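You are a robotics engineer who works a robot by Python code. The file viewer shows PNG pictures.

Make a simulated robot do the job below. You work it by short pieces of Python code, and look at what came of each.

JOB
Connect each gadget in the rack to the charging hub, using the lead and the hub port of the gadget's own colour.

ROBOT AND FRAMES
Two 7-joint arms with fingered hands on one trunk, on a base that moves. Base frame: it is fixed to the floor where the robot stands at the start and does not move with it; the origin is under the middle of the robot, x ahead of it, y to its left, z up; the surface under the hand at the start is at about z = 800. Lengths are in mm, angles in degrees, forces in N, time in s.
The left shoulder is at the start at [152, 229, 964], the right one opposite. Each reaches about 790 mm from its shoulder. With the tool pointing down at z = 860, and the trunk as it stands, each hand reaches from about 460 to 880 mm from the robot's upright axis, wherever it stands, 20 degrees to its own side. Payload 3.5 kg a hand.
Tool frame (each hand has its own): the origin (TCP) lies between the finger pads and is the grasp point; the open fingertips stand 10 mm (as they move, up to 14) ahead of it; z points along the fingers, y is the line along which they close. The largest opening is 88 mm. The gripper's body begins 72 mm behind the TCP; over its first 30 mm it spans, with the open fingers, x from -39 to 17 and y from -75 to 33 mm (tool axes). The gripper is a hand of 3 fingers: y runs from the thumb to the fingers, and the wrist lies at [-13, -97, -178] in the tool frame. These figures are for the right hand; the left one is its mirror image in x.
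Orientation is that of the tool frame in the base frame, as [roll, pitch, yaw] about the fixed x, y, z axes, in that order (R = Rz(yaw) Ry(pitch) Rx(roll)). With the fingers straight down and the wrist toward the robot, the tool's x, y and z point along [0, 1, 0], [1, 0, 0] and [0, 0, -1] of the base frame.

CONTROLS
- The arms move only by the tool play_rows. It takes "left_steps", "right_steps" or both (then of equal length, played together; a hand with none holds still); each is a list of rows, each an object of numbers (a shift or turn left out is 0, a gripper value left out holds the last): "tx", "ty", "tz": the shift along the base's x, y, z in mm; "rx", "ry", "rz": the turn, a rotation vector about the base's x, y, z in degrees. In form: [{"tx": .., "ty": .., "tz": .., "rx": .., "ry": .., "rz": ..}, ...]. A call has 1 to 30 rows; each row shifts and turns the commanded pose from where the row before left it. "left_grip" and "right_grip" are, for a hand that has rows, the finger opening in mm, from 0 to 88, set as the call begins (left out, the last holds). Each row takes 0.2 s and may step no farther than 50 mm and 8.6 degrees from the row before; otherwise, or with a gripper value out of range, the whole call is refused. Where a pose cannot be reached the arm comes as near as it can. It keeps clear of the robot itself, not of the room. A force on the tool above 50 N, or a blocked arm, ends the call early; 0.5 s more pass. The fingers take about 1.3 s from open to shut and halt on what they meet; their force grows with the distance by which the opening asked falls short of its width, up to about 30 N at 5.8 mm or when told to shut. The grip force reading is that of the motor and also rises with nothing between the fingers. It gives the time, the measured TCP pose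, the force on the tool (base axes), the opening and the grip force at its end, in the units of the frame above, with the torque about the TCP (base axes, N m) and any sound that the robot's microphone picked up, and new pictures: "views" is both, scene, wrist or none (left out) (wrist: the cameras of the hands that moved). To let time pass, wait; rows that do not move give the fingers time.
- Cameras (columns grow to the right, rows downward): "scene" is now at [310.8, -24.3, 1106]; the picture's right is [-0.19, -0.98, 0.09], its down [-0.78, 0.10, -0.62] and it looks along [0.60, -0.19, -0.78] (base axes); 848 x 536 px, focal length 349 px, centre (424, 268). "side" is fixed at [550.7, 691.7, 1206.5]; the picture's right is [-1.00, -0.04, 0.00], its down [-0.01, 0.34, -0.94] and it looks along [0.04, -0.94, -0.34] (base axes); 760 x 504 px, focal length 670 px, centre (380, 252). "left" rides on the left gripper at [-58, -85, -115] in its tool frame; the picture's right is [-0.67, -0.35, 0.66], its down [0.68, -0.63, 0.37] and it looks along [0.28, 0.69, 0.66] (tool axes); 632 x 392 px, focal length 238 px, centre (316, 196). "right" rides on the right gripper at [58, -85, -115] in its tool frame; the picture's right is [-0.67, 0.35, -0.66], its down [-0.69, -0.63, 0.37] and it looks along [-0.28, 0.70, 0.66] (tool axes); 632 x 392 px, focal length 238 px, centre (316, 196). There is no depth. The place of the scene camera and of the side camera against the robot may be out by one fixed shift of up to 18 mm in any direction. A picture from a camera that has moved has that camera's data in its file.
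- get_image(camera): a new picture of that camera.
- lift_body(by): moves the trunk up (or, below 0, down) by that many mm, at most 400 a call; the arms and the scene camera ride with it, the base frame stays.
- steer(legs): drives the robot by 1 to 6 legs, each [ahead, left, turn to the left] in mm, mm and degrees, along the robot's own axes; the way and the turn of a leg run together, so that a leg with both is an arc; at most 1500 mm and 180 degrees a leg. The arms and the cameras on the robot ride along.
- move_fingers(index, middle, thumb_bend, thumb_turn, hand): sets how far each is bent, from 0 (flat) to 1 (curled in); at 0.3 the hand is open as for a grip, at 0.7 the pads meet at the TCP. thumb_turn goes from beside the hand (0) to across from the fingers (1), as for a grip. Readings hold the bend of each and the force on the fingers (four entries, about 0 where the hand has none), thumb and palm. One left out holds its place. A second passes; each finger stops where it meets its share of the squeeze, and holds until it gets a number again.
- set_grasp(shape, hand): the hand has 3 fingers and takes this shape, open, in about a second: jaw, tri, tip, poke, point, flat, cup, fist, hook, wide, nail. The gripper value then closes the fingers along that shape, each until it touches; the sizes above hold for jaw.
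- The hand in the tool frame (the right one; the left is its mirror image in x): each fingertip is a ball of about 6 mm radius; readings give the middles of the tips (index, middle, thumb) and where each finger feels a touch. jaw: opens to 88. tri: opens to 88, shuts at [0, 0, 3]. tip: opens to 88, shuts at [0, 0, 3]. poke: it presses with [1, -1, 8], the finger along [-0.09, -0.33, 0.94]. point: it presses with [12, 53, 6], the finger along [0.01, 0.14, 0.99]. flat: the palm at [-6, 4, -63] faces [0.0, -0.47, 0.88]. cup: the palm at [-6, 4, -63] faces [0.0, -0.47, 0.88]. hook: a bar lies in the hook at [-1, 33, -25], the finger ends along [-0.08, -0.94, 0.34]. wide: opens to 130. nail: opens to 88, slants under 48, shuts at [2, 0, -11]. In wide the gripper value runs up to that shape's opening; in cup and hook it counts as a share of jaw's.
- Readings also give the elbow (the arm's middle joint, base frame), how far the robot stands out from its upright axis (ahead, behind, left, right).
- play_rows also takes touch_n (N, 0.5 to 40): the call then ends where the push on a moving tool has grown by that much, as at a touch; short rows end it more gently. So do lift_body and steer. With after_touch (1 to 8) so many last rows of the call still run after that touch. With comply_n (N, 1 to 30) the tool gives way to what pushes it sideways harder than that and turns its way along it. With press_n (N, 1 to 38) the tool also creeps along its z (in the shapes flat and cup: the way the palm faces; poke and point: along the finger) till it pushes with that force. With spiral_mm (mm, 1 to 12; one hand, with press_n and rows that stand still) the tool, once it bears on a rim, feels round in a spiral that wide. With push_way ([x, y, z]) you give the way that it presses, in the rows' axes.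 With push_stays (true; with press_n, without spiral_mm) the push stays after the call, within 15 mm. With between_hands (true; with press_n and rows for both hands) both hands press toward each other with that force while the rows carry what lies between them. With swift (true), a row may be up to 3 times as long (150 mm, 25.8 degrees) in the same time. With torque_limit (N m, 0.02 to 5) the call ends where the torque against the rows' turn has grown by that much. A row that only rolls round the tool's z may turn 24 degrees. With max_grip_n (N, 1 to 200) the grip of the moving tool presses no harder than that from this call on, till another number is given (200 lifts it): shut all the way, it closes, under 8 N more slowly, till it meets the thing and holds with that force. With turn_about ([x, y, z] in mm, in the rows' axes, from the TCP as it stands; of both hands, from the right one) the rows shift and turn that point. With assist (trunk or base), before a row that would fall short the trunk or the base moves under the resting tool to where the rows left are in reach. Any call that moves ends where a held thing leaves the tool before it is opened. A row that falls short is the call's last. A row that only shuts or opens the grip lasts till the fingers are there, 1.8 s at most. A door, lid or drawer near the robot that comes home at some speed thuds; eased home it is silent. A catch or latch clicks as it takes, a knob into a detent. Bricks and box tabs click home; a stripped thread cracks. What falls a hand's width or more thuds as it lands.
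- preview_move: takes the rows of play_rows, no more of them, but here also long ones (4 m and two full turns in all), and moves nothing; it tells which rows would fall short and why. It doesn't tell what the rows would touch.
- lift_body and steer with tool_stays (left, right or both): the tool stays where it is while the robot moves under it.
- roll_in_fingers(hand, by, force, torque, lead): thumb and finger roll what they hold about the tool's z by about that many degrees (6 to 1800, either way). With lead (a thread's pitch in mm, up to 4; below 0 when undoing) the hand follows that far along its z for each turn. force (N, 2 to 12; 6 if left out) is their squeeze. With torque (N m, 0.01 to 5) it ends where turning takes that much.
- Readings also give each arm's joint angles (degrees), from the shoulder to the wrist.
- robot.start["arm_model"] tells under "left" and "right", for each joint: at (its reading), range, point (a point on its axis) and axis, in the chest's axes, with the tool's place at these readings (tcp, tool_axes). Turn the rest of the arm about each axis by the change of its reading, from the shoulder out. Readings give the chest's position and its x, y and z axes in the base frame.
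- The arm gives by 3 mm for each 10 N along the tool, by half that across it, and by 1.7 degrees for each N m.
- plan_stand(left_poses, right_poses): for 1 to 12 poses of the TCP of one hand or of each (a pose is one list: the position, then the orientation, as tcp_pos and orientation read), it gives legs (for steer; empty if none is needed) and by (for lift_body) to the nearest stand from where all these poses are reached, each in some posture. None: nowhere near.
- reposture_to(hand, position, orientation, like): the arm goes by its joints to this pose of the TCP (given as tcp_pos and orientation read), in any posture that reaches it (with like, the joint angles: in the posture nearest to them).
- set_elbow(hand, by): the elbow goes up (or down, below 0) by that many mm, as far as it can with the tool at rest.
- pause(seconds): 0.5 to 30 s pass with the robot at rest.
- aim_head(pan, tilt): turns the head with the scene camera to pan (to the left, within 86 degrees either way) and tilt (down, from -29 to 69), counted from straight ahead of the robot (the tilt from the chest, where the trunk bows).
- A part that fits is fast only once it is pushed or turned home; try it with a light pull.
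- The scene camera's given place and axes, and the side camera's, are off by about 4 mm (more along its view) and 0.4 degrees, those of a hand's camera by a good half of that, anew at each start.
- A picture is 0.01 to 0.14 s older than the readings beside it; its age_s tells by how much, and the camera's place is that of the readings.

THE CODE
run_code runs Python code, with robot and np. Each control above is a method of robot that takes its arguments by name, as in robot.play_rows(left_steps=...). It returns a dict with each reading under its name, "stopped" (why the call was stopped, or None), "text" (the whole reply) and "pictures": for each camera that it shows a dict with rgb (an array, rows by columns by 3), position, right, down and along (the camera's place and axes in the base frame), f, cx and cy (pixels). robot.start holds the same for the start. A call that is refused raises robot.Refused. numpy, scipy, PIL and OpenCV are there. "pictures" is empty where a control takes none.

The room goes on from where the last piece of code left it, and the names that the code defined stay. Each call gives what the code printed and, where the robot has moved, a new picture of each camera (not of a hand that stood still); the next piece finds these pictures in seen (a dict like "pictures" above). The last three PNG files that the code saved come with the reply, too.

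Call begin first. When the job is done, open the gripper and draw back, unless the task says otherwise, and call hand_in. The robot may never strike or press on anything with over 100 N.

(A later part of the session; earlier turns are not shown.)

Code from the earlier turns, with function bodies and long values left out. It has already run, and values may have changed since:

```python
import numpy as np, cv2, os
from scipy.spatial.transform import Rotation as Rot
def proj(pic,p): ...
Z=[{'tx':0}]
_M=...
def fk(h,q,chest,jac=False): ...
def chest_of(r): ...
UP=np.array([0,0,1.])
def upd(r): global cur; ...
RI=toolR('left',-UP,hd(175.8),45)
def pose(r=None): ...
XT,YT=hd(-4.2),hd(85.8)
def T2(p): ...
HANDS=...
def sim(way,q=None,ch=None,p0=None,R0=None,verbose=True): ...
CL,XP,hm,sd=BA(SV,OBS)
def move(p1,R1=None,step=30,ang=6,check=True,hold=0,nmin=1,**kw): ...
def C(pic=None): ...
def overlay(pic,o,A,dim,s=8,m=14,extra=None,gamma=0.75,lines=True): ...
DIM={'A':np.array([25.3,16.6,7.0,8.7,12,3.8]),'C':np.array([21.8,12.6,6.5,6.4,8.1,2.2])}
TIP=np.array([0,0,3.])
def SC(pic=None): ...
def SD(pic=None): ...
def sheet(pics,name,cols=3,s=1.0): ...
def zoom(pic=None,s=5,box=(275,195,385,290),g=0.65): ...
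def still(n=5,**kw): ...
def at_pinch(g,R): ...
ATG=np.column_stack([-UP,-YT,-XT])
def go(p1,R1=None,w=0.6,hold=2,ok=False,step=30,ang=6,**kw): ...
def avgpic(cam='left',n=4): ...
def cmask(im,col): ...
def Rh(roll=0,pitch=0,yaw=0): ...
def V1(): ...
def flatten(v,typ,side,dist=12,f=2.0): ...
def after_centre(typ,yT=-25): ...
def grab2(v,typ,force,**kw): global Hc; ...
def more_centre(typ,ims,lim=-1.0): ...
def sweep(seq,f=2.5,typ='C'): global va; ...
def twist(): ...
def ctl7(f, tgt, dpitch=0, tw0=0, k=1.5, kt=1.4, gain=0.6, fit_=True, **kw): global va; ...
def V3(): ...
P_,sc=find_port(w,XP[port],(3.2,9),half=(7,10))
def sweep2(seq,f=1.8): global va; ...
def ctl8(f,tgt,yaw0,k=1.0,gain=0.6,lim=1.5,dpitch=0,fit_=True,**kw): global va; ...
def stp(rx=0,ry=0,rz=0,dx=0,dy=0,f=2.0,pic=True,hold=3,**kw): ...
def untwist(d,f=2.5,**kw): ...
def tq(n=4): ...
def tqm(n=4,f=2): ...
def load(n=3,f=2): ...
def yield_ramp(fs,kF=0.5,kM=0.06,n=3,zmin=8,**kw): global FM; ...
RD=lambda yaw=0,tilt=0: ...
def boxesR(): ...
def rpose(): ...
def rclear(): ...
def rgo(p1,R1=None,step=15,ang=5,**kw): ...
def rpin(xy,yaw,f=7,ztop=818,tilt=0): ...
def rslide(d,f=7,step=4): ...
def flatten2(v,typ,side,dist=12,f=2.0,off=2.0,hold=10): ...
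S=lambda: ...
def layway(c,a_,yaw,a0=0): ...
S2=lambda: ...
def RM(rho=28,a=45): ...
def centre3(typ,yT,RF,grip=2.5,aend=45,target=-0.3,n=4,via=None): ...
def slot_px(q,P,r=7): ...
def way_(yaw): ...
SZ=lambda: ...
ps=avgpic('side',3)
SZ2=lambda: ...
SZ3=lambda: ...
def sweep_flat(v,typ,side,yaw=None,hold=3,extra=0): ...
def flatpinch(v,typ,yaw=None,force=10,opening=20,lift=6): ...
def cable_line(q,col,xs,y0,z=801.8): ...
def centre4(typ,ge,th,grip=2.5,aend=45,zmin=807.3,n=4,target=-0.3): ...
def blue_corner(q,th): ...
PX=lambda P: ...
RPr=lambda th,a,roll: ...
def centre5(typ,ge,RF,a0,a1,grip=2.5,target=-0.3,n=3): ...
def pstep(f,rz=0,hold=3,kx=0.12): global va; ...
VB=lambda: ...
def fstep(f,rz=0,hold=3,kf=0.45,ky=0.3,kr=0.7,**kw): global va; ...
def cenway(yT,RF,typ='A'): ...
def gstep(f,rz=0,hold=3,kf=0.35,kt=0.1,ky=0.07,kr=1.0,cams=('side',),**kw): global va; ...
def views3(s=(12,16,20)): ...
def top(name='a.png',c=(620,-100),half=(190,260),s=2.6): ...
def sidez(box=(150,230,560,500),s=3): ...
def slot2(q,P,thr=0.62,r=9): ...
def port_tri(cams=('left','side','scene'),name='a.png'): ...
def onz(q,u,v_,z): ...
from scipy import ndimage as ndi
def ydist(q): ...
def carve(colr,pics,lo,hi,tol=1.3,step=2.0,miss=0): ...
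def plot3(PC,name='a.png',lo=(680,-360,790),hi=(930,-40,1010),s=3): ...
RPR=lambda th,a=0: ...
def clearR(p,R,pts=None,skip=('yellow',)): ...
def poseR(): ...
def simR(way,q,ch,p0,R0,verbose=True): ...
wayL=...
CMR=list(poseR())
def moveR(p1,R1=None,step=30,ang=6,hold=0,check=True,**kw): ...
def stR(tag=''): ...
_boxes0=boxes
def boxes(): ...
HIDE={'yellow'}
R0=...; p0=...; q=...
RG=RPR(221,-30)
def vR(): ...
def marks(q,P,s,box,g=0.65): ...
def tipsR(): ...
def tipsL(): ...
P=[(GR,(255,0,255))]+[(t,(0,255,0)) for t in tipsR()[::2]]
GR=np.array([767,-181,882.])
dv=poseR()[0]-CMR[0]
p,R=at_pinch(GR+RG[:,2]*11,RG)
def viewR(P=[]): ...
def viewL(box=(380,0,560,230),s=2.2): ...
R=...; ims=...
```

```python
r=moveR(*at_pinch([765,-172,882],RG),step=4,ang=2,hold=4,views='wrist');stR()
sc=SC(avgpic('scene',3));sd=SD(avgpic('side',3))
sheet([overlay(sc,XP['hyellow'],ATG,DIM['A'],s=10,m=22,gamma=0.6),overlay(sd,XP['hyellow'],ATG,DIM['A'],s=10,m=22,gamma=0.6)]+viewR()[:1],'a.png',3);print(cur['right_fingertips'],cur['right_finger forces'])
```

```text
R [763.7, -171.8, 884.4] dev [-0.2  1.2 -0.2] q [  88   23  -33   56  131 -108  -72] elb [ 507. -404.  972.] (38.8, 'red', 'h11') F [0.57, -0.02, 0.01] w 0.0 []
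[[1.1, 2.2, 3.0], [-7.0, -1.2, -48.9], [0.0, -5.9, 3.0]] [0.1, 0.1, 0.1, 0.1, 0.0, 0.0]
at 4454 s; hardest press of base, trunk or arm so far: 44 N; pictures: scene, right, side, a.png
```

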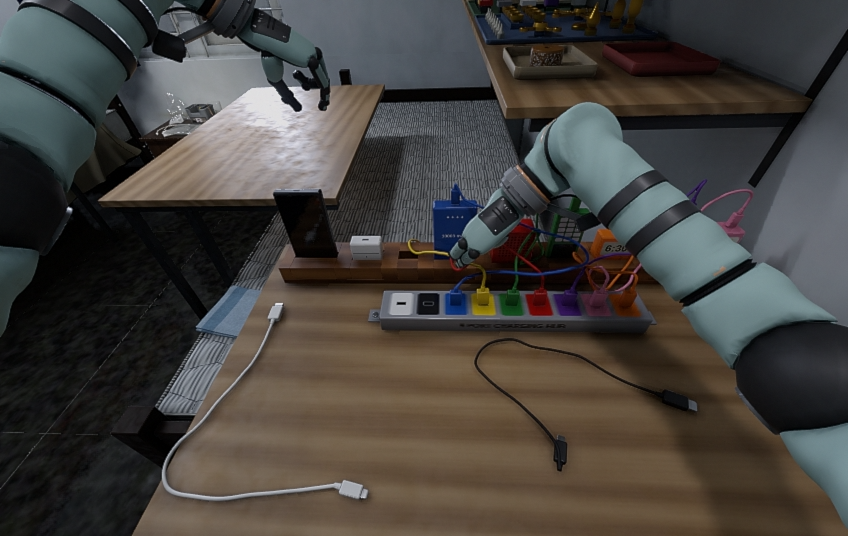

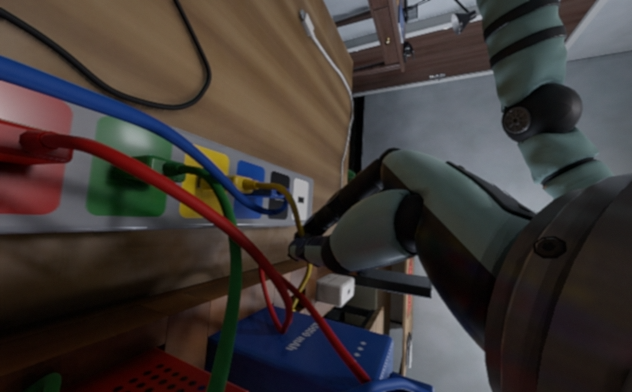

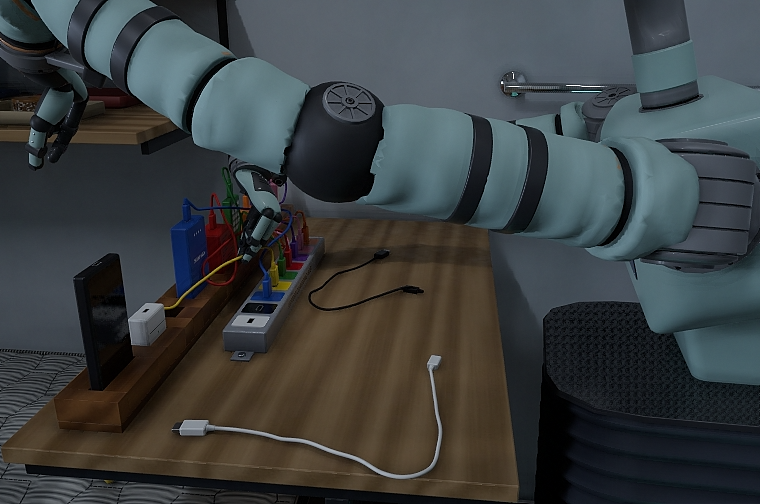

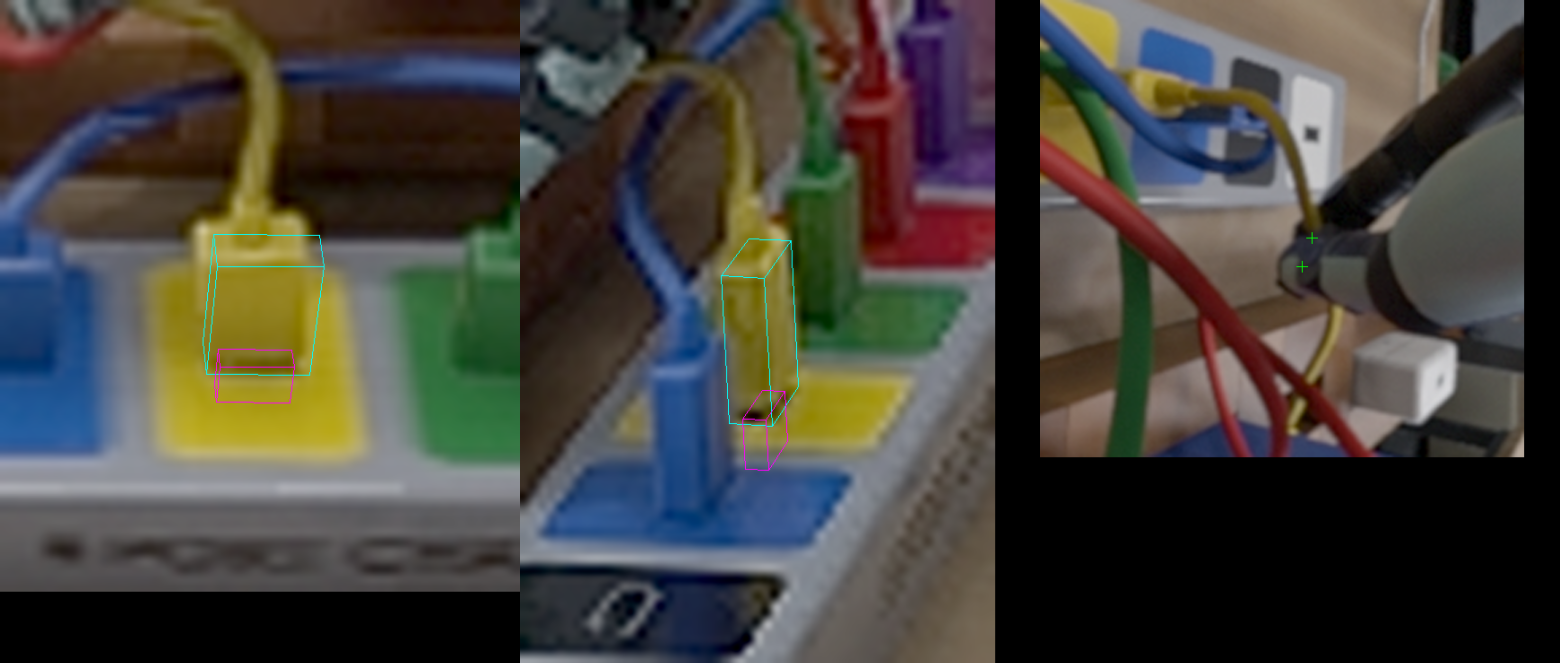

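```python
def rawR(): return avgpic('right',3)
def trace(colr='yellow',lo=(735,-200,836),hi=(905,-60,1000),pics=None,tol=1.5,step=1.5):
    pics=pics or [C(avgpic(n=2)),SD(avgpic('side',2)),SC(avgpic('scene',2))]
    g=np.stack(np.meshgrid(*[np.arange(a,b,step) for a,b in zip(lo,hi)],indexing='ij'),-1).reshape(-1,3);cost=np.zeros(len(g));mx=np.zeros(len(g))
    for q in pics:
        m=cmask(q['rgb'],colr);D=ndi.distance_transform_edt(~m)-0.4*ndi.distance_transform_edt(m);uv=proj(q,g)
        d=ndi.map_coordinates(D,[uv[:,1]-0.5,uv[:,0]-0.5],order=1,cval=30);cost+=d;mx=np.maximum(mx,d)
    out=[]
    for x in np.arange(lo[0],hi[0],9):
        k=np.where(np.abs(g[:,0]-x)<step/2+1e-6)[0]
        if len(k)==0: continue
        j=k[cost[k].argmin()]
        if mx[j]<tol+1: out.append(np.r_[g[j],cost[j]])
    return np.array(out)
print(trace().round(1));print(trace('red',lo=(770,-230,830),hi=(825,-140,920)).round())
```

```text
[[ 735.  -200.   836.    -2.3]
 [ 753.  -111.5  911.     1.6]
 [ 780.  -155.   885.5    1. ]
 [ 789.  -155.   878.    -1.3]
 [ 798.  -150.5  872.    -0.6]
 [ 807.  -144.5  864.5   -0.6]
 [ 816.  -138.5  858.5   -1.2]
 [ 825.  -131.   852.5   -0.8]
 [ 834.  -123.5  846.5   -1.1]
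 [ 843.  -107.   837.5   -1.7]
 [ 852.   -99.5  836.    -1.1]]
[[ 779. -173.  856.   -1.]
 [ 788. -167.  848.   -3.]
 [ 797. -230.  870.   -5.]
 [ 806. -230.  870.   -5.]
 [ 815. -230.  852.   -4.]
 [ 824. -230.  854.   -1.]]
at 4454 s; hardest press of base, trunk or arm so far: 44 N; pictures: none, as the robot has not moved
```

```python
import inspect
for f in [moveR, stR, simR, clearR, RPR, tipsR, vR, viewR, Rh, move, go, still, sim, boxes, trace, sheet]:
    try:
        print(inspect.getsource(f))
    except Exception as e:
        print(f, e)
```

```text
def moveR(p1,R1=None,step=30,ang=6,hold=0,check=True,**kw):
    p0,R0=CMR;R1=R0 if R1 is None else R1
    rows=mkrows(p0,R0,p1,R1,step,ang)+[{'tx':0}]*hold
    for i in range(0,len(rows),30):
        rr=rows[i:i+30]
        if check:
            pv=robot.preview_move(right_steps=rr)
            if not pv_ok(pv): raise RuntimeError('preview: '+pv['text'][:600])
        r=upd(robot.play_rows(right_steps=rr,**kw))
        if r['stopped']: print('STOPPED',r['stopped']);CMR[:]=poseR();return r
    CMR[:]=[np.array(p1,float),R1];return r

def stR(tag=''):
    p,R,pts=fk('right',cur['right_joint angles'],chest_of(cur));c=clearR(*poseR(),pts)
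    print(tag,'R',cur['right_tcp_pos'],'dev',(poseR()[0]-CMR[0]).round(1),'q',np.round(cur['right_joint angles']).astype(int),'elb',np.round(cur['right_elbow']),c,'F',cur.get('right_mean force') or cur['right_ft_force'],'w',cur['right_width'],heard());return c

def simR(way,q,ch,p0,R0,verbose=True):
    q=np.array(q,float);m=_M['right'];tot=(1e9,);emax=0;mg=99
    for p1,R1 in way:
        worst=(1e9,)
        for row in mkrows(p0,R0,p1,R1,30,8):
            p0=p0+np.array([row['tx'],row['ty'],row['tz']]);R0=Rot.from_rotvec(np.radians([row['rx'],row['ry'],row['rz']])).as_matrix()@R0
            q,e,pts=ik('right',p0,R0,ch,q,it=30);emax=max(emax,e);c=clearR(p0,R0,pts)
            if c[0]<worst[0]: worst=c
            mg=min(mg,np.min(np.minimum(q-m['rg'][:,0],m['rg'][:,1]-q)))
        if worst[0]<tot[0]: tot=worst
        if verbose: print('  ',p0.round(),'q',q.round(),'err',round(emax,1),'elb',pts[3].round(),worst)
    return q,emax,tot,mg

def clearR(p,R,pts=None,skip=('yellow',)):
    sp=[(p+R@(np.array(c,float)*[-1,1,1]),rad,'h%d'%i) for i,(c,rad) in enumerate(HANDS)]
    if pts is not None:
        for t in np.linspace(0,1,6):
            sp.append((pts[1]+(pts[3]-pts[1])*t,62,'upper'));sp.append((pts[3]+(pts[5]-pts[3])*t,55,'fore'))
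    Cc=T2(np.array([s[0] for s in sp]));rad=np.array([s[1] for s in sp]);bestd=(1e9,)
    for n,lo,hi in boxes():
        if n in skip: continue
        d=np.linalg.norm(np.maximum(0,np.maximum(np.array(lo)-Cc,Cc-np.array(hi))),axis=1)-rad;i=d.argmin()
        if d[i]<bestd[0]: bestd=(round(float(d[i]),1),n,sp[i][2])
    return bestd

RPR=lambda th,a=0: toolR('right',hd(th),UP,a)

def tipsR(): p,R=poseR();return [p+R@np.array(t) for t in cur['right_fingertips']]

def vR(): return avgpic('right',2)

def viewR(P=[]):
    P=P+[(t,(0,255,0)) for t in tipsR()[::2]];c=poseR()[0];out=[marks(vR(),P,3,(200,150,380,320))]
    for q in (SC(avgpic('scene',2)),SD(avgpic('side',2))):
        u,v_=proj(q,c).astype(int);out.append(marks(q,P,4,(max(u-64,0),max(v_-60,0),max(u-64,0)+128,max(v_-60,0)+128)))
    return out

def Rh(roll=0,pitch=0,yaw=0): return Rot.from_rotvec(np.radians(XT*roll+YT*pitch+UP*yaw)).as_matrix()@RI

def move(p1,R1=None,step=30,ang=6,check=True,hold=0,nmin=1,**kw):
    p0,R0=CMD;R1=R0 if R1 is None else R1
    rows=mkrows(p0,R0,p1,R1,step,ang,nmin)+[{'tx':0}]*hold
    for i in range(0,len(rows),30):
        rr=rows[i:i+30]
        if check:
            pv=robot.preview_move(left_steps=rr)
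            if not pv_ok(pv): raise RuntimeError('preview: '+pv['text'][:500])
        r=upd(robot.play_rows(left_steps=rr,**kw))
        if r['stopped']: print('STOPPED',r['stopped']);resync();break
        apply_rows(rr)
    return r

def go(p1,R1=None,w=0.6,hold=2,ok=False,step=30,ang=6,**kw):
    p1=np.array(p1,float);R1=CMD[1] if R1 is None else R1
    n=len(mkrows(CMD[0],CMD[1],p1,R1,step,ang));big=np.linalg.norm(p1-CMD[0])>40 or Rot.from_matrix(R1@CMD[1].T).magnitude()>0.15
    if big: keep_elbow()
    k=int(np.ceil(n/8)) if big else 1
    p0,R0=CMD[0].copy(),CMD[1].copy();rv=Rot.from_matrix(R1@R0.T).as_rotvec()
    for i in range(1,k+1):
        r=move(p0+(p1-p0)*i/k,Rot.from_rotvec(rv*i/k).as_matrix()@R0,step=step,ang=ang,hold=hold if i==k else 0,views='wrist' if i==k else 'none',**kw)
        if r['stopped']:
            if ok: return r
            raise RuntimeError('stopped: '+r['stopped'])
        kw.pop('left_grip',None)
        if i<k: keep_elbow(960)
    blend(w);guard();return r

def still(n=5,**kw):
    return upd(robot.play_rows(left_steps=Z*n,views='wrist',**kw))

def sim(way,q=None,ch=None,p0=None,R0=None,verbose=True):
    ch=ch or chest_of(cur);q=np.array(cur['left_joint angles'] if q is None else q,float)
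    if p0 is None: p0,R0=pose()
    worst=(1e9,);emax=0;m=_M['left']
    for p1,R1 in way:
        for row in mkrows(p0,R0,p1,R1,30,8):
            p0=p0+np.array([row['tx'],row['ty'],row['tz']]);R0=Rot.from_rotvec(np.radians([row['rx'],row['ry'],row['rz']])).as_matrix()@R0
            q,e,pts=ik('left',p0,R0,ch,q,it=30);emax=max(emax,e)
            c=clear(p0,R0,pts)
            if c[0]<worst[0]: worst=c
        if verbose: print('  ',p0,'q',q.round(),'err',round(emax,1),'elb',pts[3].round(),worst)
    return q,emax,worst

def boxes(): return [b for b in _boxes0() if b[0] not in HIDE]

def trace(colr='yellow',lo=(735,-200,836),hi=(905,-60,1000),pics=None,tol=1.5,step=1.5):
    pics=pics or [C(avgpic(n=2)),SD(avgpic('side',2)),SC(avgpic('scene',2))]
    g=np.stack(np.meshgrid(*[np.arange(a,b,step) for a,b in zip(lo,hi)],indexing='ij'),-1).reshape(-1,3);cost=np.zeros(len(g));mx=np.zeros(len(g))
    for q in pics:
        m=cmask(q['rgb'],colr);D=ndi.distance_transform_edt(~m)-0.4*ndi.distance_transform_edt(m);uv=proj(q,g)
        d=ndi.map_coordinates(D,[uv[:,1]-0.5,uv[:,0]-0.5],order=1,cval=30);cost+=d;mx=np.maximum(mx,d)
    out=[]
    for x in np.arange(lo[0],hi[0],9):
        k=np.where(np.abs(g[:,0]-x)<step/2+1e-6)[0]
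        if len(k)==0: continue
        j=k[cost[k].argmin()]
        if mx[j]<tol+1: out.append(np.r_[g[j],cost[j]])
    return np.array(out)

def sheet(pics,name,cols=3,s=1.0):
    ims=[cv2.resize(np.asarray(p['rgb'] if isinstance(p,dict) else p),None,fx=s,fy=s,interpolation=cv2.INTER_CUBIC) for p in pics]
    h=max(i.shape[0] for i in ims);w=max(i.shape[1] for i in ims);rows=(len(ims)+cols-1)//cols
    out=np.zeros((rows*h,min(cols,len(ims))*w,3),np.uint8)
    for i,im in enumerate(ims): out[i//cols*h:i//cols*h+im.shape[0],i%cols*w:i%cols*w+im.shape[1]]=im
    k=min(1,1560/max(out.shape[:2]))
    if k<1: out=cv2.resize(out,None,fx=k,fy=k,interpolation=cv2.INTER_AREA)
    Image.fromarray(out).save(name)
at 4454 s; hardest press of base, trunk or arm so far: 44 N; pictures: none, as the robot has not moved
```

```python
ps=robot.get_image('scene');pd=robot.get_image('side');pl=robot.get_image('left');pr=robot.get_image('right')
def P_(x): return x['pictures'][list(x['pictures'])[0]] if 'pictures' in x else x
ps,pd,pl,pr=[P_(x) for x in (ps,pd,pl,pr)]
sheet([ps],'a.png',1,1.8);sheet([pd],'b.png',1,2);sheet([pl,pr],'c.png',1,1.9)
print(stR()); print(cur['left_tcp_pos'],cur['left_joint angles']); print(_boxes0())
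```

```text
Traceback (most recent call last):
  File "code648", line 1, in <module>
    ps=robot.get_image('scene');pd=robot.get_image('side');pl=robot.get_image('left');pr=robot.get_image('right')
TypeError: Robot.__getattr__.<locals>.call() takes 0 positional arguments but 1 was given
at 4454 s; hardest press of base, trunk or arm so far: 44 N; pictures: none, as the robot has not moved
```

```python
ps,pd,pl,pr=[avgpic(c,1) for c in ('scene','side','left','right')]
sheet([ps],'a.png',1,1.8);sheet([pd],'b.png',1,2);sheet([pl,pr],'c.png',1,1.9)
print(stR()); print(cur['left_tcp_pos'],cur['left_joint angles']); print(_boxes0())
```

```text
R [763.7, -171.8, 884.4] dev [-0.2  1.2 -0.2] q [  88   23  -33   56  131 -108  -72] elb [ 507. -404.  972.] (38.8, 'red', 'h11') F [0.57, -0.02, 0.01] w 0.0 []
(38.8, 'red', 'h11')
[908.0, 29.5, 1061.4] [106.9, 48.3, -37.3, 37.2, 123.0, -104.7, -40.3]
[('table', [430, -620, 760], [900, 228, 800]), ('wall', [-2000, -2000, 0], [2000, -602, 3000]), ('shelf', [945, -620, 1000], [2000, -180, 2000]), ('hub', [712, -378, 800], [775, 6, 835]), ('rack', [815, -590, 800], [895, 190, 836]), ('rail', [-260, -610, 1060], [420, -520, 1110]), ('black', [np.float64(841.5327745862695), np.float64(89.49430453764731), 800], [np.float64(853.5327745862695), np.float64(163.4943045376473), np.float64(960.8748083235971)]), ('white', [np.float64(835.4491737098763), np.float64(10.573563694642253), 800], [np.float64(859.4491737098763), np.float64(64.57356369464225), np.float64(868.6059008892963)]), ('yellow', [np.float64(835.5929528400424), np.float64(-47.370888252564185), 800], [np.float64(859.5929528400424), np.float64(-15.370888252564189), np.float64(915.696923767291)]), ('blue', [np.float64(835.5725638469769), np.float64(-143.1507765283573), 800], [np.float64(859.5725638469769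), np.float64(-73.15077652835731), np.float64(935.8293738792619)]), ('red', [np.float64(823.6020606406188), np.float64(-232.07401657695885), 800], [np.float64(871.6020606406188), np.float64(-168.07401657695885), np.float64(895.5773137597075)]), ('green', [np.float64(837.6483029856266), np.float64(-306.92215908596484), 800], [np.float64(857.6483029856266), np.float64(-258.92215908596484), np.float64(922.6820141163389)]), ('orange', [np.float64(832.5278427968107), np.float64(-392.76364160587417), 800], [np.float64(862.5278427968107), np.float64(-332.76364160587417), np.float64(880.60418191774)]), ('purple', [np.float64(831.5726453883618), np.float64(-483.07396088167644), 800], [np.float64(863.5726453883618), np.float64(-413.07396088167644), np.float64(910.6018446079379)]), ('pink', [np.float64(833.6118712289606), np.float64(-538.6686444010431), 800], [np.float64(861.6118712289606), np.float64(-504.66864440104314), np.float64(890.568358373053)])]
at 4454 s; hardest press of base, trunk or arm so far: 44 N; pictures: a.png, b.png, c.png
```

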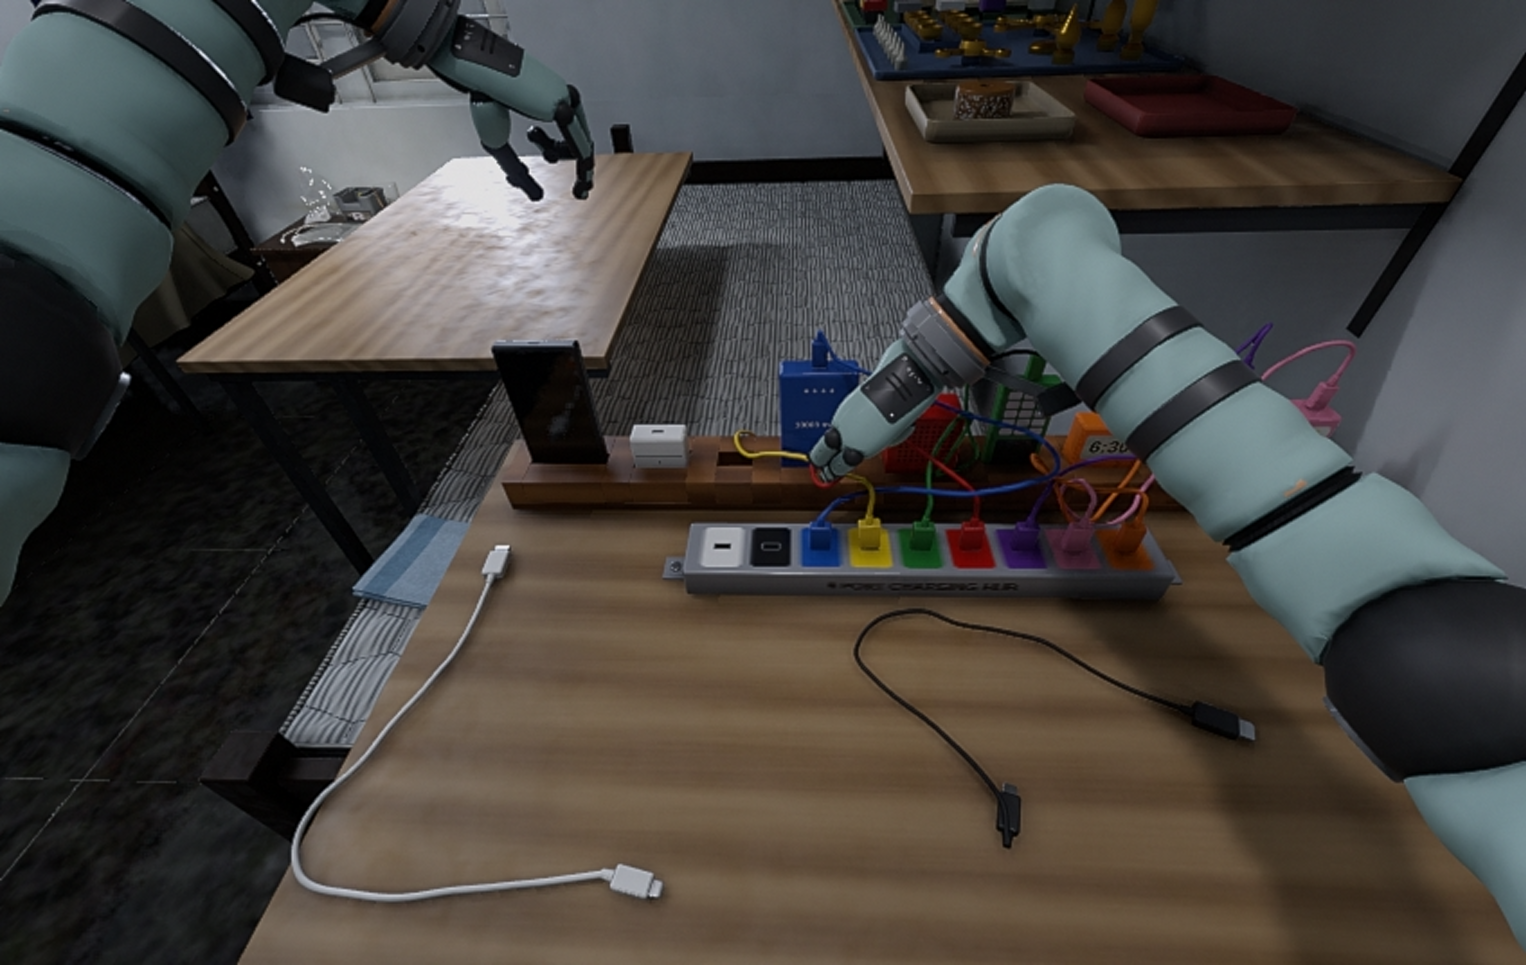

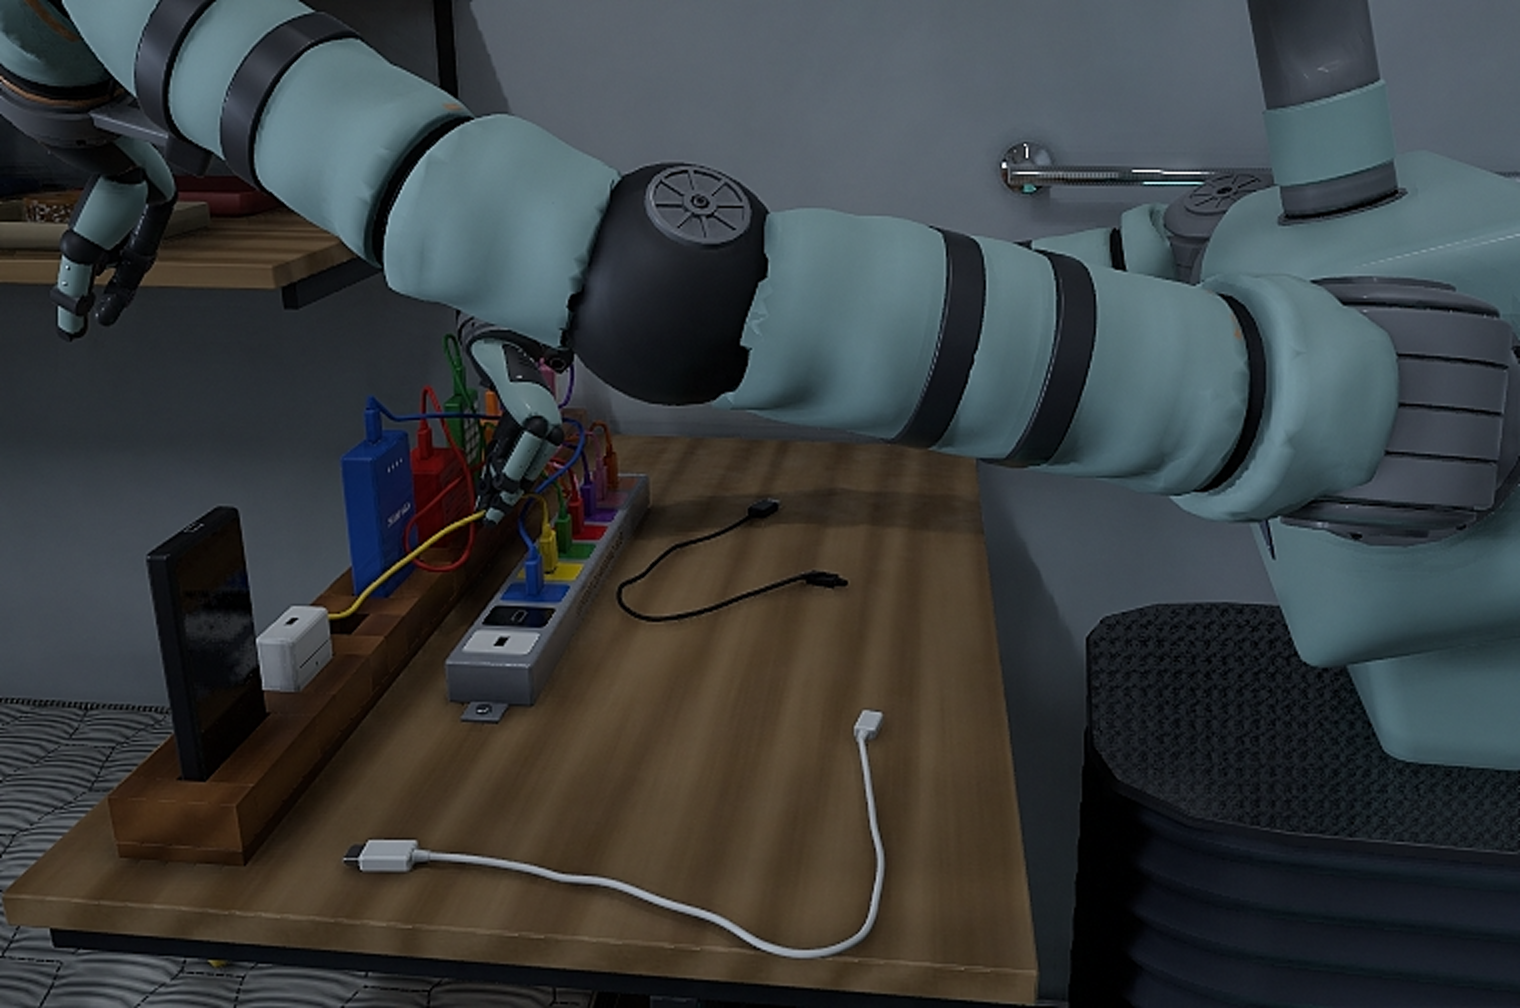

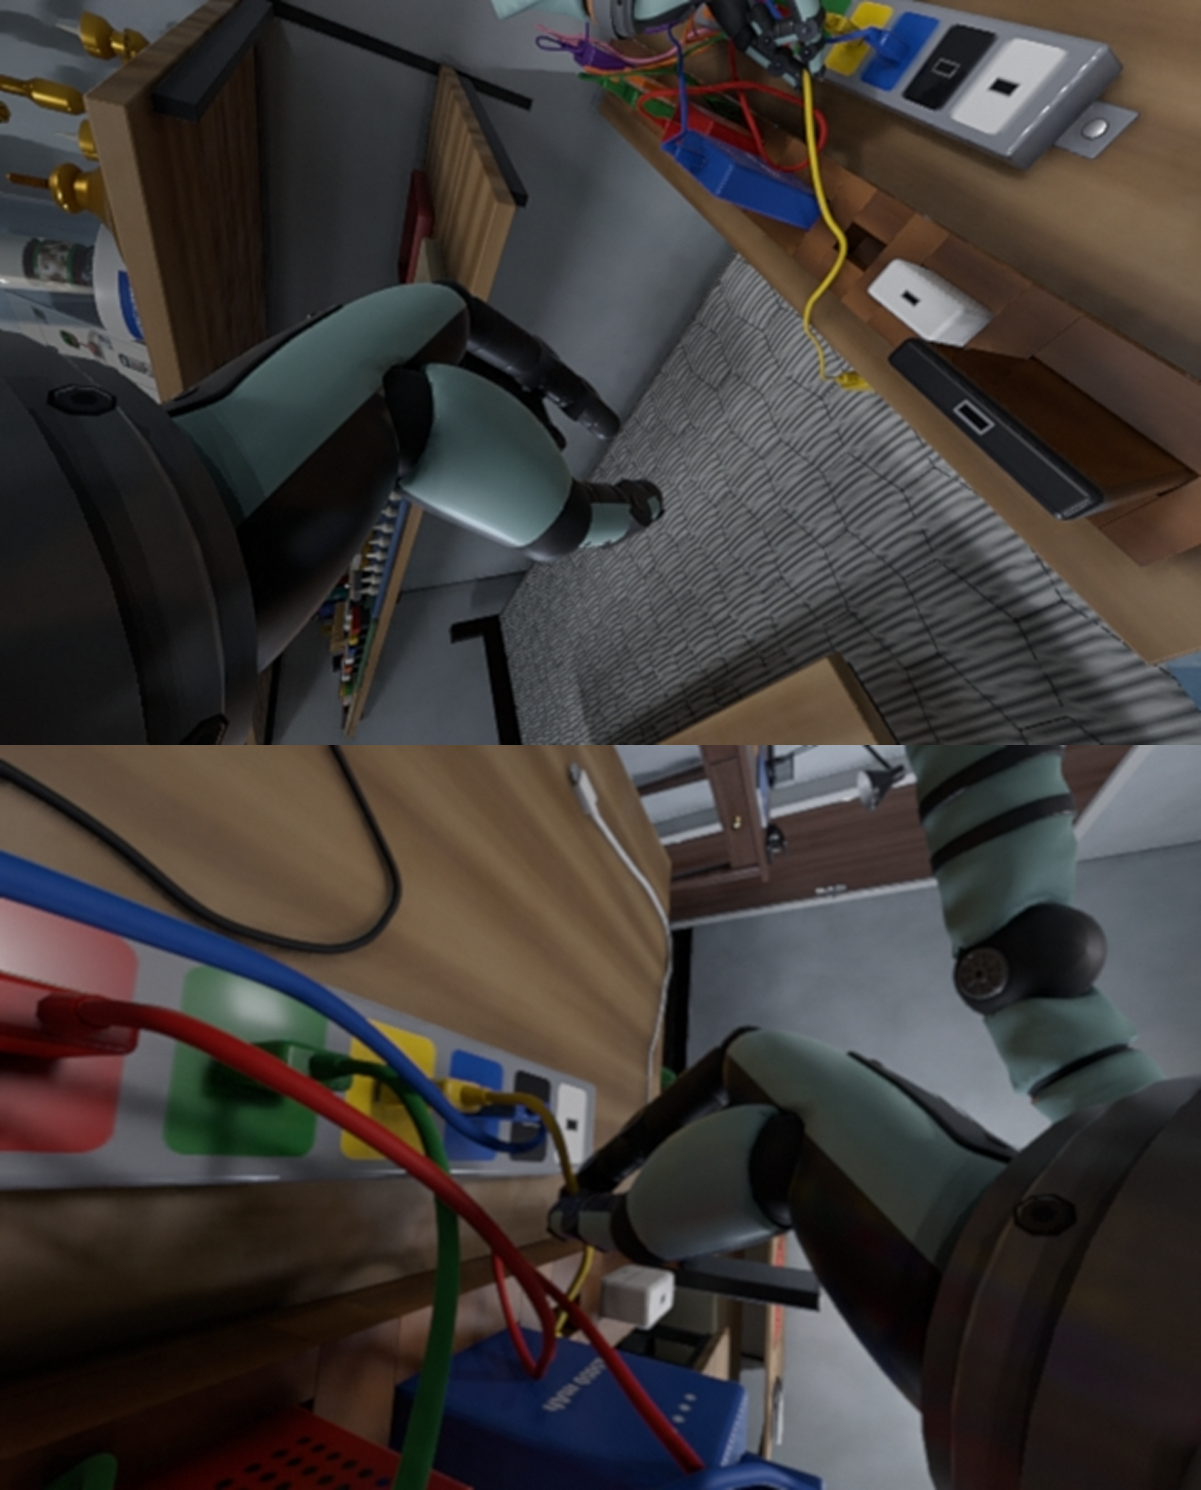

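```python
print(RI.round(2)); print(HANDS); print(_M['left']['rg'])
print(cur['left_fingertips'],cur['right_fingertips']); print(wayL)
tr=trace('yellow',(770,-190,795),(930,-70,900)); print(tr.round(1))
```

```text
[[ 0.71 -0.07  0.71]
 [-0.05 -1.   -0.05]
 [ 0.71  0.   -0.71]]
[([13, -97, -178], 48), ([13, -70, -140], 42), ([12, -45, -108], 32), ([-58, -85, -115], 26), ([5, -5, -85], 24), ([5, 20, -72], 20), ([0, -35, -70], 22), ([0, -32, -45], 12), ([0, 38, -35], 11), ([8, 22, -30], 10), ([8, 0, -30], 9), ([0, -25, -18], 9), ([0, 28, -12], 9)]
[[ -66.  170.]
 [ -23.  147.]
 [-147.  147.]
 [   2.  144.]
 [-164.  164.]
 [-164.  164.]
 [-172.  172.]]
[[0.2, 15.5, 2.5], [7.6, -2.5, -38.3], [0.1, -17.8, 2.6]] [[1.1, 2.2, 3.0], [-7.0, -1.2, -48.9], [0.0, -5.9, 3.0]]
[(array([798.98, -79.92, 962.82]), array([[ 0.94, -0.07,  0.34],
       [-0.07, -1.  , -0.03],
       [ 0.34, -0.  , -0.94]])), (array([833.98, -94.92, 862.82]), array([[ 0.94, -0.07,  0.34],
       [-0.07, -1.  , -0.03],
       [ 0.34, -0.  , -0.94]])), (array([848.5 , -89.89, 902.6 ]), array([[ 0.86, -0.07,  0.5 ],
       [-0.06, -1.  , -0.04],
       [ 0.5 , -0.  , -0.87]])), (array([937.88, -99.84, 922.12]), array([[ 0.71, -0.07,  0.71],
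       [-0.05, -1.  , -0.05],
       [ 0.71,  0.  , -0.71]])), (array([ 937.88,  -99.84, 1082.12]), array([[ 0.71, -0.07,  0.71],
       [-0.05, -1.  , -0.05],
       [ 0.71,  0.  , -0.71]])), (array([ 841.08,  -94.86, 1127.3 ]), array([[ 0.76, -0.07,  0.64],
       [-0.06, -1.  , -0.05],
       [ 0.64, -0.  , -0.77]])), (array([ 738.08,  -99.86, 1132.3 ]), array([[ 0.76, -0.07,  0.64],
       [-0.06, -1.  , -0.05],
       [ 0.64, -0.  , -0.77]]))]
[[ 779.  -154.   886.5    0.1]
 [ 788.  -155.5  879.    -1. ]
 [ 797.  -149.5  871.5   -1.2]
 [ 806.  -145.   865.5   -0.6]
 [ 815.  -139.   859.5   -0.9]
 [ 824.  -131.5  853.5   -0.9]
 [ 833.  -121.   847.5   -0.8]
 [ 842.  -109.   838.5   -1.7]
 [ 851.   -98.5  837.    -1. ]]
at 4454 s; hardest press of base, trunk or arm so far: 44 N; pictures: none, as the robot has not moved
```

```python
def Rq(roll,pitch,yaw):
    return Rot.from_rotvec(np.radians(UP*yaw)).as_matrix()@Rot.from_rotvec(np.radians(XT*roll)).as_matrix()@Rot.from_rotvec(np.radians(YT*pitch)).as_matrix()@RI
print(TIP, chest_of(cur)[0])
g=np.array([893,-104,826.])
for pitch in (20,30,40):
  for roll in (-25,-12,0,12,25):
    for yaw in (-25,-10):
        R=Rq(roll,pitch,yaw)
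        way=[at_pinch(g+[0,0,130],R),at_pinch(g,R)]
        q,e,w=sim(way,verbose=False)
        p,R_,pts=fk('left',q,chest_of(cur))
        C_=T2(np.array([pts[3]+(pts[5]-pts[3])*t for t in np.linspace(0,1,8)]))
        fc=min((np.linalg.norm(np.maximum(0,np.maximum(np.array(lo)-C_,C_-np.array(hi))),axis=1)-55).min() for n,lo,hi in boxes())
        print(pitch,roll,yaw,q.round(),round(e,1),w,round(fc),pts[3].round(),pts[5].round())
```

```text
[0. 0. 3.] [ 203.8  -96.6 1039. ]
20 -25 -25 [ 79.  38. -44.  44. 152. -85. -83.] 118.6 (-55.0, 'black', 'fore') -55 [586. 173. 948.] [853.  69. 930.]
20 -25 -10 [ 80.  29. -23.  33. 129. -81. -79.] 0.1 (-46.6, 'black', 'fore') -47 [590. 133. 948.] [869.  66. 938.]
20 -12 -25 [ 92.  35. -64.  30. 159. -84. -89.] 21.9 (-31.3, 'black', 'fore') -38 [602. 130. 998.] [874.  43. 970.]
20 -12 -10 [ 82.  31. -31.  40. 119. -79. -71.] 0.0 (-44.0, 'black', 'fore') -44 [593. 138. 958.] [862.  38. 971.]
20 0 -25 [ 97.  23. -39.  11. 126. -93. -90.] 6.7 (-18.5, 'black', 'h3') -16 [ 599.   67. 1019.] [880.  13. 995.]
20 0 -10 [ 85.  32. -38.  44. 111. -79. -64.] 0.0 (-14.7, 'black', 'fore') -15 [597. 132. 972.] [854.   6. 995.]
20 12 -25 [ 93.  26. -41.  30. 113. -90. -78.] 0.2 (-9.0, 'rack', 'h12') 7 [ 600.   90. 1002.] [ 865.  -20. 1012.]
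20 12 -10 [ 89.  31. -45.  45. 104. -81. -58.] 0.0 (-11.6, 'blue', 'h5') 15 [600. 118. 987.] [ 845.  -30. 1012.]
20 25 -25 [ 93.  27. -48.  39. 103. -89. -70.] 0.1 (-17.0, 'blue', 'h5') 38 [ 600.   92. 1000.] [ 844.  -58. 1020.]
20 25 -10 [ 94.  28. -52.  43.  98. -85. -52.] 0.1 (-16.4, 'blue', 'h5') 50 [ 601.   94. 1002.] [ 834.  -72. 1020.]
30 -25 -25 [  77.  -10.   74.   80.   69. -161.  -43.] 449.6 (-19.7, 'black', 'fore') 20 [519.  -6. 875.] [767. 136. 900.]
30 -25 -10 [  97.   20.  -52.    5.  161. -100.  -83.] 19.6 (-37.5, 'black', 'fore') -37 [ 594.   51. 1007.] [875.  10. 961.]
30 -12 -25 [  93.   16.   49.   28.   55. -117.  -75.] 317.6 (-15.9, 'black', 'h3') 0 [597.  76. 993.] [ 883.   73. 1020.]
30 -12 -10 [ 98.  22. -39.   5. 135. -92. -78.] 12.5 (-28.4, 'black', 'fore') -29 [ 598.   62. 1020.] [880.  29. 980.]
30 0 -25 [ 100.   20.   36.    5.   51. -103.  -81.] 150.3 (-12.9, 'black', 'fore') -3 [ 602.   78. 1041.] [ 882.   24. 1008.]
30 0 -10 [100.  20. -40.   6. 121. -90. -74.] 11.7 (-4.5, 'rack', 'h12') -3 [ 596.   49. 1030.] [ 877.   -1. 1003.]
30 12 -25 [ 102.   16.   25.    7.   50. -101.  -80.] 33.2 (-9.0, 'rack', 'h12') 17 [ 597.   52. 1043.] [ 874.  -19. 1019.]
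30 12 -10 [102.  18. -35.   9. 102. -90. -68.] 13.2 (-9.0, 'rack', 'h12') 29 [ 592.   36. 1036.] [ 869.  -38. 1020.]
30 25 -25 [106.  13.   8.   5.  51. -94. -81.] 30.6 (-15.4, 'blue', 'h5') 69 [ 587.   22. 1062.] [ 859.  -71. 1046.]
30 25 -10 [ 99.  13.  -8.  17.  64. -98. -59.] 19.9 (-9.0, 'rack', 'h12') 53 [ 588.   25. 1023.] [ 855.  -80. 1028.]
40 -25 -25 [  71.   -5.   61.   73.   91. -161.  -14.] 379.7 (-12.1, 'table', 'upper') 2 [522.  25. 857.] [787. 129. 896.]
40 -25 -10 [ 71.  55. -56.  84. 152. -68. -55.] 167.9 (-48.3, 'black', 'fore') 36 [557. 262. 950.] [757.  58. 920.]
40 -12 -25 [109.  33.  41.   6.  47. -98. -85.] 358.4 (1.4, 'rack', 'h12') 119 [ 599.  137. 1105.] [ 885.  137. 1135.]
40 -12 -10 [  95.   20.   45.    9.   53. -107.  -63.] 275.3 (-44.1, 'black', 'fore') -35 [ 602.   90. 1013.] [884.  52. 975.]
40 0 -25 [  80.    8.   33.   54.   74. -149.  -38.] 366.7 (-12.0, 'black', 'fore') -6 [571.  57. 920.] [ 844.   51. 1009.]
40 0 -10 [  98.   17.   36.   20.   50. -107.  -61.] 306.0 (-4.1, 'rack', 'h12') 32 [ 599.   68. 1025.] [ 883.   28. 1051.]
40 12 -25 [  98.   13.   21.   22.   58. -116.  -65.] 247.7 (-9.0, 'rack', 'h12') 48 [ 593.   42. 1021.] [ 869.  -31. 1055.]
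40 12 -10 [119.  22.  13.   5.  46. -72. -80.] 202.0 (-9.0, 'rack', 'h12') 184 [ 581.   54. 1146.] [ 854.  -11. 1206.]
40 25 -25 [  81.   11.    6.   56.   62. -135.  -44.] 232.5 (-9.0, 'rack', 'h12') 45 [574.  57. 927.] [ 821.  -37. 1039.]
40 25 -10 [120.  13.  -3.   5.  52. -84. -68.] 348.9 (-9.0, 'rack', 'h12') 119 [ 566.    1. 1133.] [ 828. -107. 1183.]
at 4454 s; hardest press of base, trunk or arm so far: 44 N; pictures: none, as the robot has not moved
```

```python
print(RG.round(2))
p,R,pts=fk('left',cur['left_joint angles'],chest_of(cur)); print(np.round(pts))
S_,E_,W_=pts[1],pts[3],pts[5];L1=np.linalg.norm(E_-S_);L2=np.linalg.norm(W_-E_);print(L1,L2,R.T@(W_-p))
Wt=R.T@(W_-p)
BX=boxes()
def sd(P,skip=()):
    C_=T2(np.atleast_2d(P));best=np.full(len(C_),1e9);nm=np.array(['']*len(C_),object)
    for n,lo,hi in BX:
        if n in skip: continue
        d=np.linalg.norm(np.maximum(0,np.maximum(np.array(lo)-C_,C_-np.array(hi))),axis=1);k=d<best;best[k]=d[k];nm[k]=n
    return best,nm
def evalpose(g,R,sw=35):
    p,_=at_pinch(g,R);W=p+R@Wt;d=np.linalg.norm(W-S_)
    if d>L1+L2-8: return None
    u=(W-S_)/d;a=(L1**2-L2**2+d*d)/(2*d);r=np.sqrt(L1**2-a*a);up=UP-u*(u@UP);up/=np.linalg.norm(up);lf=np.cross(up,u)
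    E=S_+u*a+r*(lf*np.cos(np.radians(sw))+up*np.sin(np.radians(sw)))
    F=np.array([E+(W-E)*t for t in np.linspace(0,1,15)]);df,_=sd(F);df=(df-np.linspace(55,45,15)).min()
    H=np.array([p+R@np.array(c,float) for c,_ in HANDS]);dh,nm=sd(H,('rack',));dh=dh-np.array([r_ for _,r_ in HANDS]);i=dh.argmin()
    return round(df),round(dh[i]),nm[i],i,round(L1+L2-d),E.round()
res=[]
for pitch in range(5,35,5):
  for roll in range(-10,21,5):
    for yaw in range(-35,6,10):
        e=evalpose(np.array([887,-102,831.]),Rq(roll,pitch,yaw),40)
        if e: res.append((min(e[0]-10,e[1]),pitch,roll,yaw,e))
res.sort(key=lambda t:-t[0])
for r in res[:12]: print(r)
```

```text
[[-0.65 -0.66  0.38]
 [-0.57  0.75  0.33]
 [-0.5  -0.   -0.87]]
[[ 268.   69. 1028.]
 [ 303.  124. 1047.]
 [ 389.  147. 1059.]
 [ 594.  179. 1107.]
 [ 684.  178. 1140.]
 [ 846.  127. 1235.]
 [ 863.   94. 1194.]]
302.5269023768056 287.2895173866819 [  12.72  -96.93 -177.74]
(3, 30, 0, 5, (13, 5, 'blue', np.int64(5), 25, array([ 603.,  120., 1082.])))
(2, 30, 5, 5, (28, 2, 'blue', np.int64(5), 22, array([ 603.,  107., 1082.])))
(1, 30, 10, 5, (42, 1, 'blue', np.int64(5), 17, array([ 602.,   92., 1080.])))
(0, 25, 0, 5, (11, 0, 'blue', np.int64(5), 40, array([ 601.,  135., 1093.])))
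(0, 30, 0, -5, (10, 4, 'blue', np.int64(5), 9, array([ 604.,   98., 1061.])))
(0, 30, 15, 5, (56, 0, 'blue', np.int64(4), 12, array([ 600.,   75., 1075.])))
(-1, 10, -5, 5, (15, -1, 'blue', np.int64(5), 82, array([ 595.,  172., 1106.])))
(-1, 30, 5, -5, (24, -1, 'blue', np.int64(5), 9, array([ 603.,   89., 1064.])))
(-3, 5, -5, 5, (26, -3, 'white', np.int64(6), 93, array([ 594.,  177., 1107.])))
(-3, 25, 5, -15, (17, -3, 'blue', np.int64(5), 10, array([ 603.,   95., 1063.])))
(-4, 5, 15, -25, (8, -4, 'blue', np.int64(8), 54, array([ 599.,  149., 1100.])))
(-4, 20, 0, 5, (12, -4, 'blue', np.int64(5), 54, array([ 599.,  146., 1101.])))
at 4454 s; hardest press of base, trunk or arm so far: 44 N; pictures: none, as the robot has not moved
```

```python
def evalR(g,R,skip=('rack',)):
    p=np.array(g)-R@TIP
    H=np.array([p+R@(np.array(c,float)*[-1,1,1]) for c,_ in HANDS]);dh,nm=sd(H,skip);dh=dh-np.array([r_ for _,r_ in HANDS]);i=dh.argmin()
    return round(dh[i]),nm[i],int(i)
for th in (205,213,221):
  for a in (-25,-35,-45):
    R=RPR(th,a);g=np.array([803,-147,864.])
    q,e,tot,mg=simR([(g-R@TIP,R)],cur['right_joint angles'],chest_of(cur),*poseR(),verbose=False)
    p_,R_,pts=fk('right',q,chest_of(cur))
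    print(th,a,evalR(g,R),q.round(),round(e,1),tot,pts[3].round(),'cam',(g+R@[58,-85,-118]).round())
sheet(viewR(),'a.png',3,1)
print(trace('red',(760,-270,836),(850,-140,960)).round())
```

```text
205 -25 (11, 'blue', 11) [ 93.  17. -36.  43. 119. -97. -68.] 0.0 (10.5, 'blue', 'h11') [ 519. -359.  987.] cam [ 746. -267.  946.]
205 -35 (13, 'blue', 11) [ 84.  20. -32.  58. 112. -88. -72.] 0.0 (13.3, 'blue', 'h11') [ 505. -389.  950.] cam [ 735. -273.  927.]
205 -45 (16, 'blue', 11) [ 77.  21. -29.  68. 106. -80. -78.] 0.0 (15.7, 'blue', 'h11') [ 489. -405.  917.] cam [ 726. -277.  906.]
213 -25 (5, 'blue', 6) [  98.   13.  -34.   28.  125. -104.  -79.] 0.1 (5.4, 'blue', 'h6') [ 523. -332. 1010.] cam [ 763. -274.  946.]
213 -35 (9, 'blue', 11) [ 88.  18. -31.  48. 119. -96. -80.] 0.0 (9.4, 'blue', 'h11') [ 512. -374.  964.] cam [ 753. -281.  927.]
213 -45 (12, 'blue', 11) [ 80.  20. -27.  59. 114. -88. -86.] 0.0 (11.7, 'blue', 'h11') [ 497. -394.  929.] cam [ 745. -286.  906.]
221 -25 (-1, 'blue', 6) [ 108.    6.  -29.    5.  126. -112.  -94.] 9.5 (-1.1, 'blue', 'h6') [ 521. -284. 1054.] cam [ 781. -278.  946.]
221 -35 (6, 'blue', 11) [  93.   15.  -30.   35.  125. -104.  -89.] 0.2 (5.7, 'blue', 'h11') [ 519. -352.  987.] cam [ 772. -287.  927.]
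221 -45 (8, 'blue', 11) [ 84.  18. -26.  49. 122. -97. -94.] 0.1 (7.7, 'blue', 'h11') [ 506. -379.  947.] cam [ 765. -293.  906.]
[[ 769. -250.  926.   -1.]
 [ 778. -219.  854.   -1.]
 [ 787. -166.  850.   -3.]
 [ 796. -237.  866.   -6.]
 [ 805. -250.  866.   -5.]
 [ 814. -256.  869.   -8.]
 [ 823. -266.  878.   -9.]
 [ 832. -270.  904.   -2.]]
at 4454 s; hardest press of base, trunk or arm so far: 44 N; pictures: a.png
```

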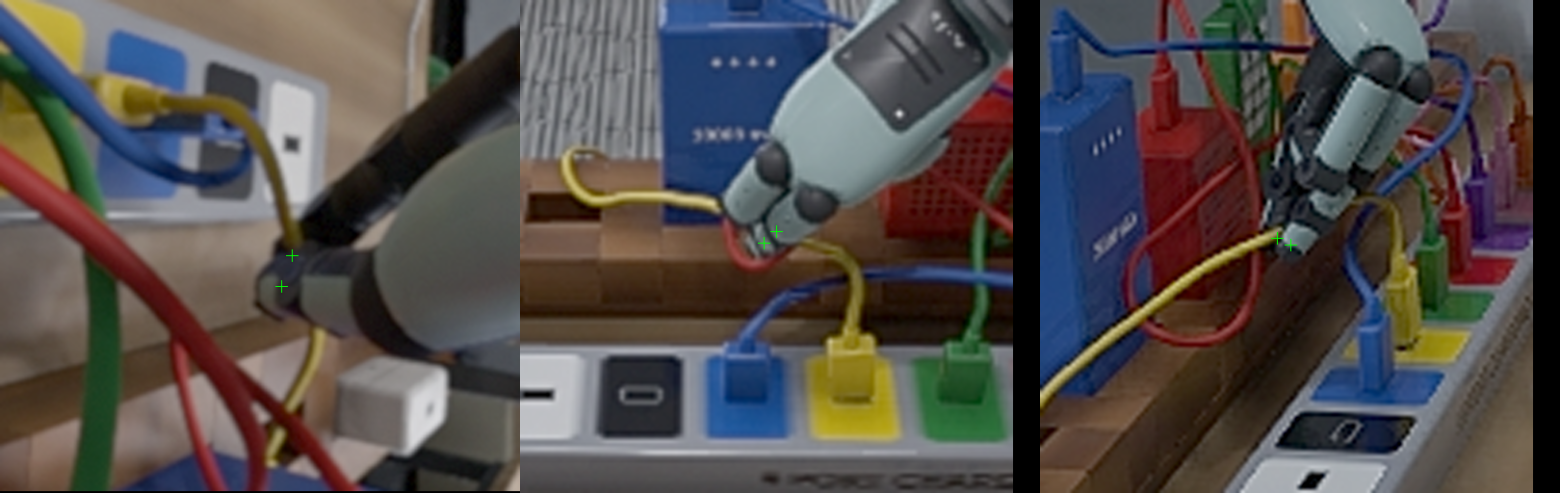

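```python
r=upd(robot.play_rows(right_steps=Z*5,right_grip=20));stR()
tr=trace('yellow',(752,-195,830),(870,-70,910)); print(tr.round(1))
sheet(viewR(),'a.png',3,1)
```

```text
R [763.6, -171.8, 884.4] dev [-0.3  1.2 -0.2] q [  88   23  -33   56  131 -108  -72] elb [ 507. -404.  972.] (38.9, 'red', 'h11') F [0.15, 0.03, 0.1] w 20.8 []
[[ 752.  -118.5  909.5    0.9]
 [ 761.  -117.   906.5   -0.6]
 [ 788.  -153.   881.     3.5]
 [ 797.  -154.5  873.5    1.5]
 [ 806.  -151.5  864.5    0. ]
 [ 815.  -151.5  855.5    0.1]
 [ 824.  -136.5  852.5   -0.9]
 [ 833.  -126.   845.    -0.9]
 [ 842.  -106.5  839.    -1.3]
 [ 851.   -99.   836.    -1.4]]
at 4456 s; hardest press of base, trunk or arm so far: 44 N; pictures: scene, right, side, a.png
```

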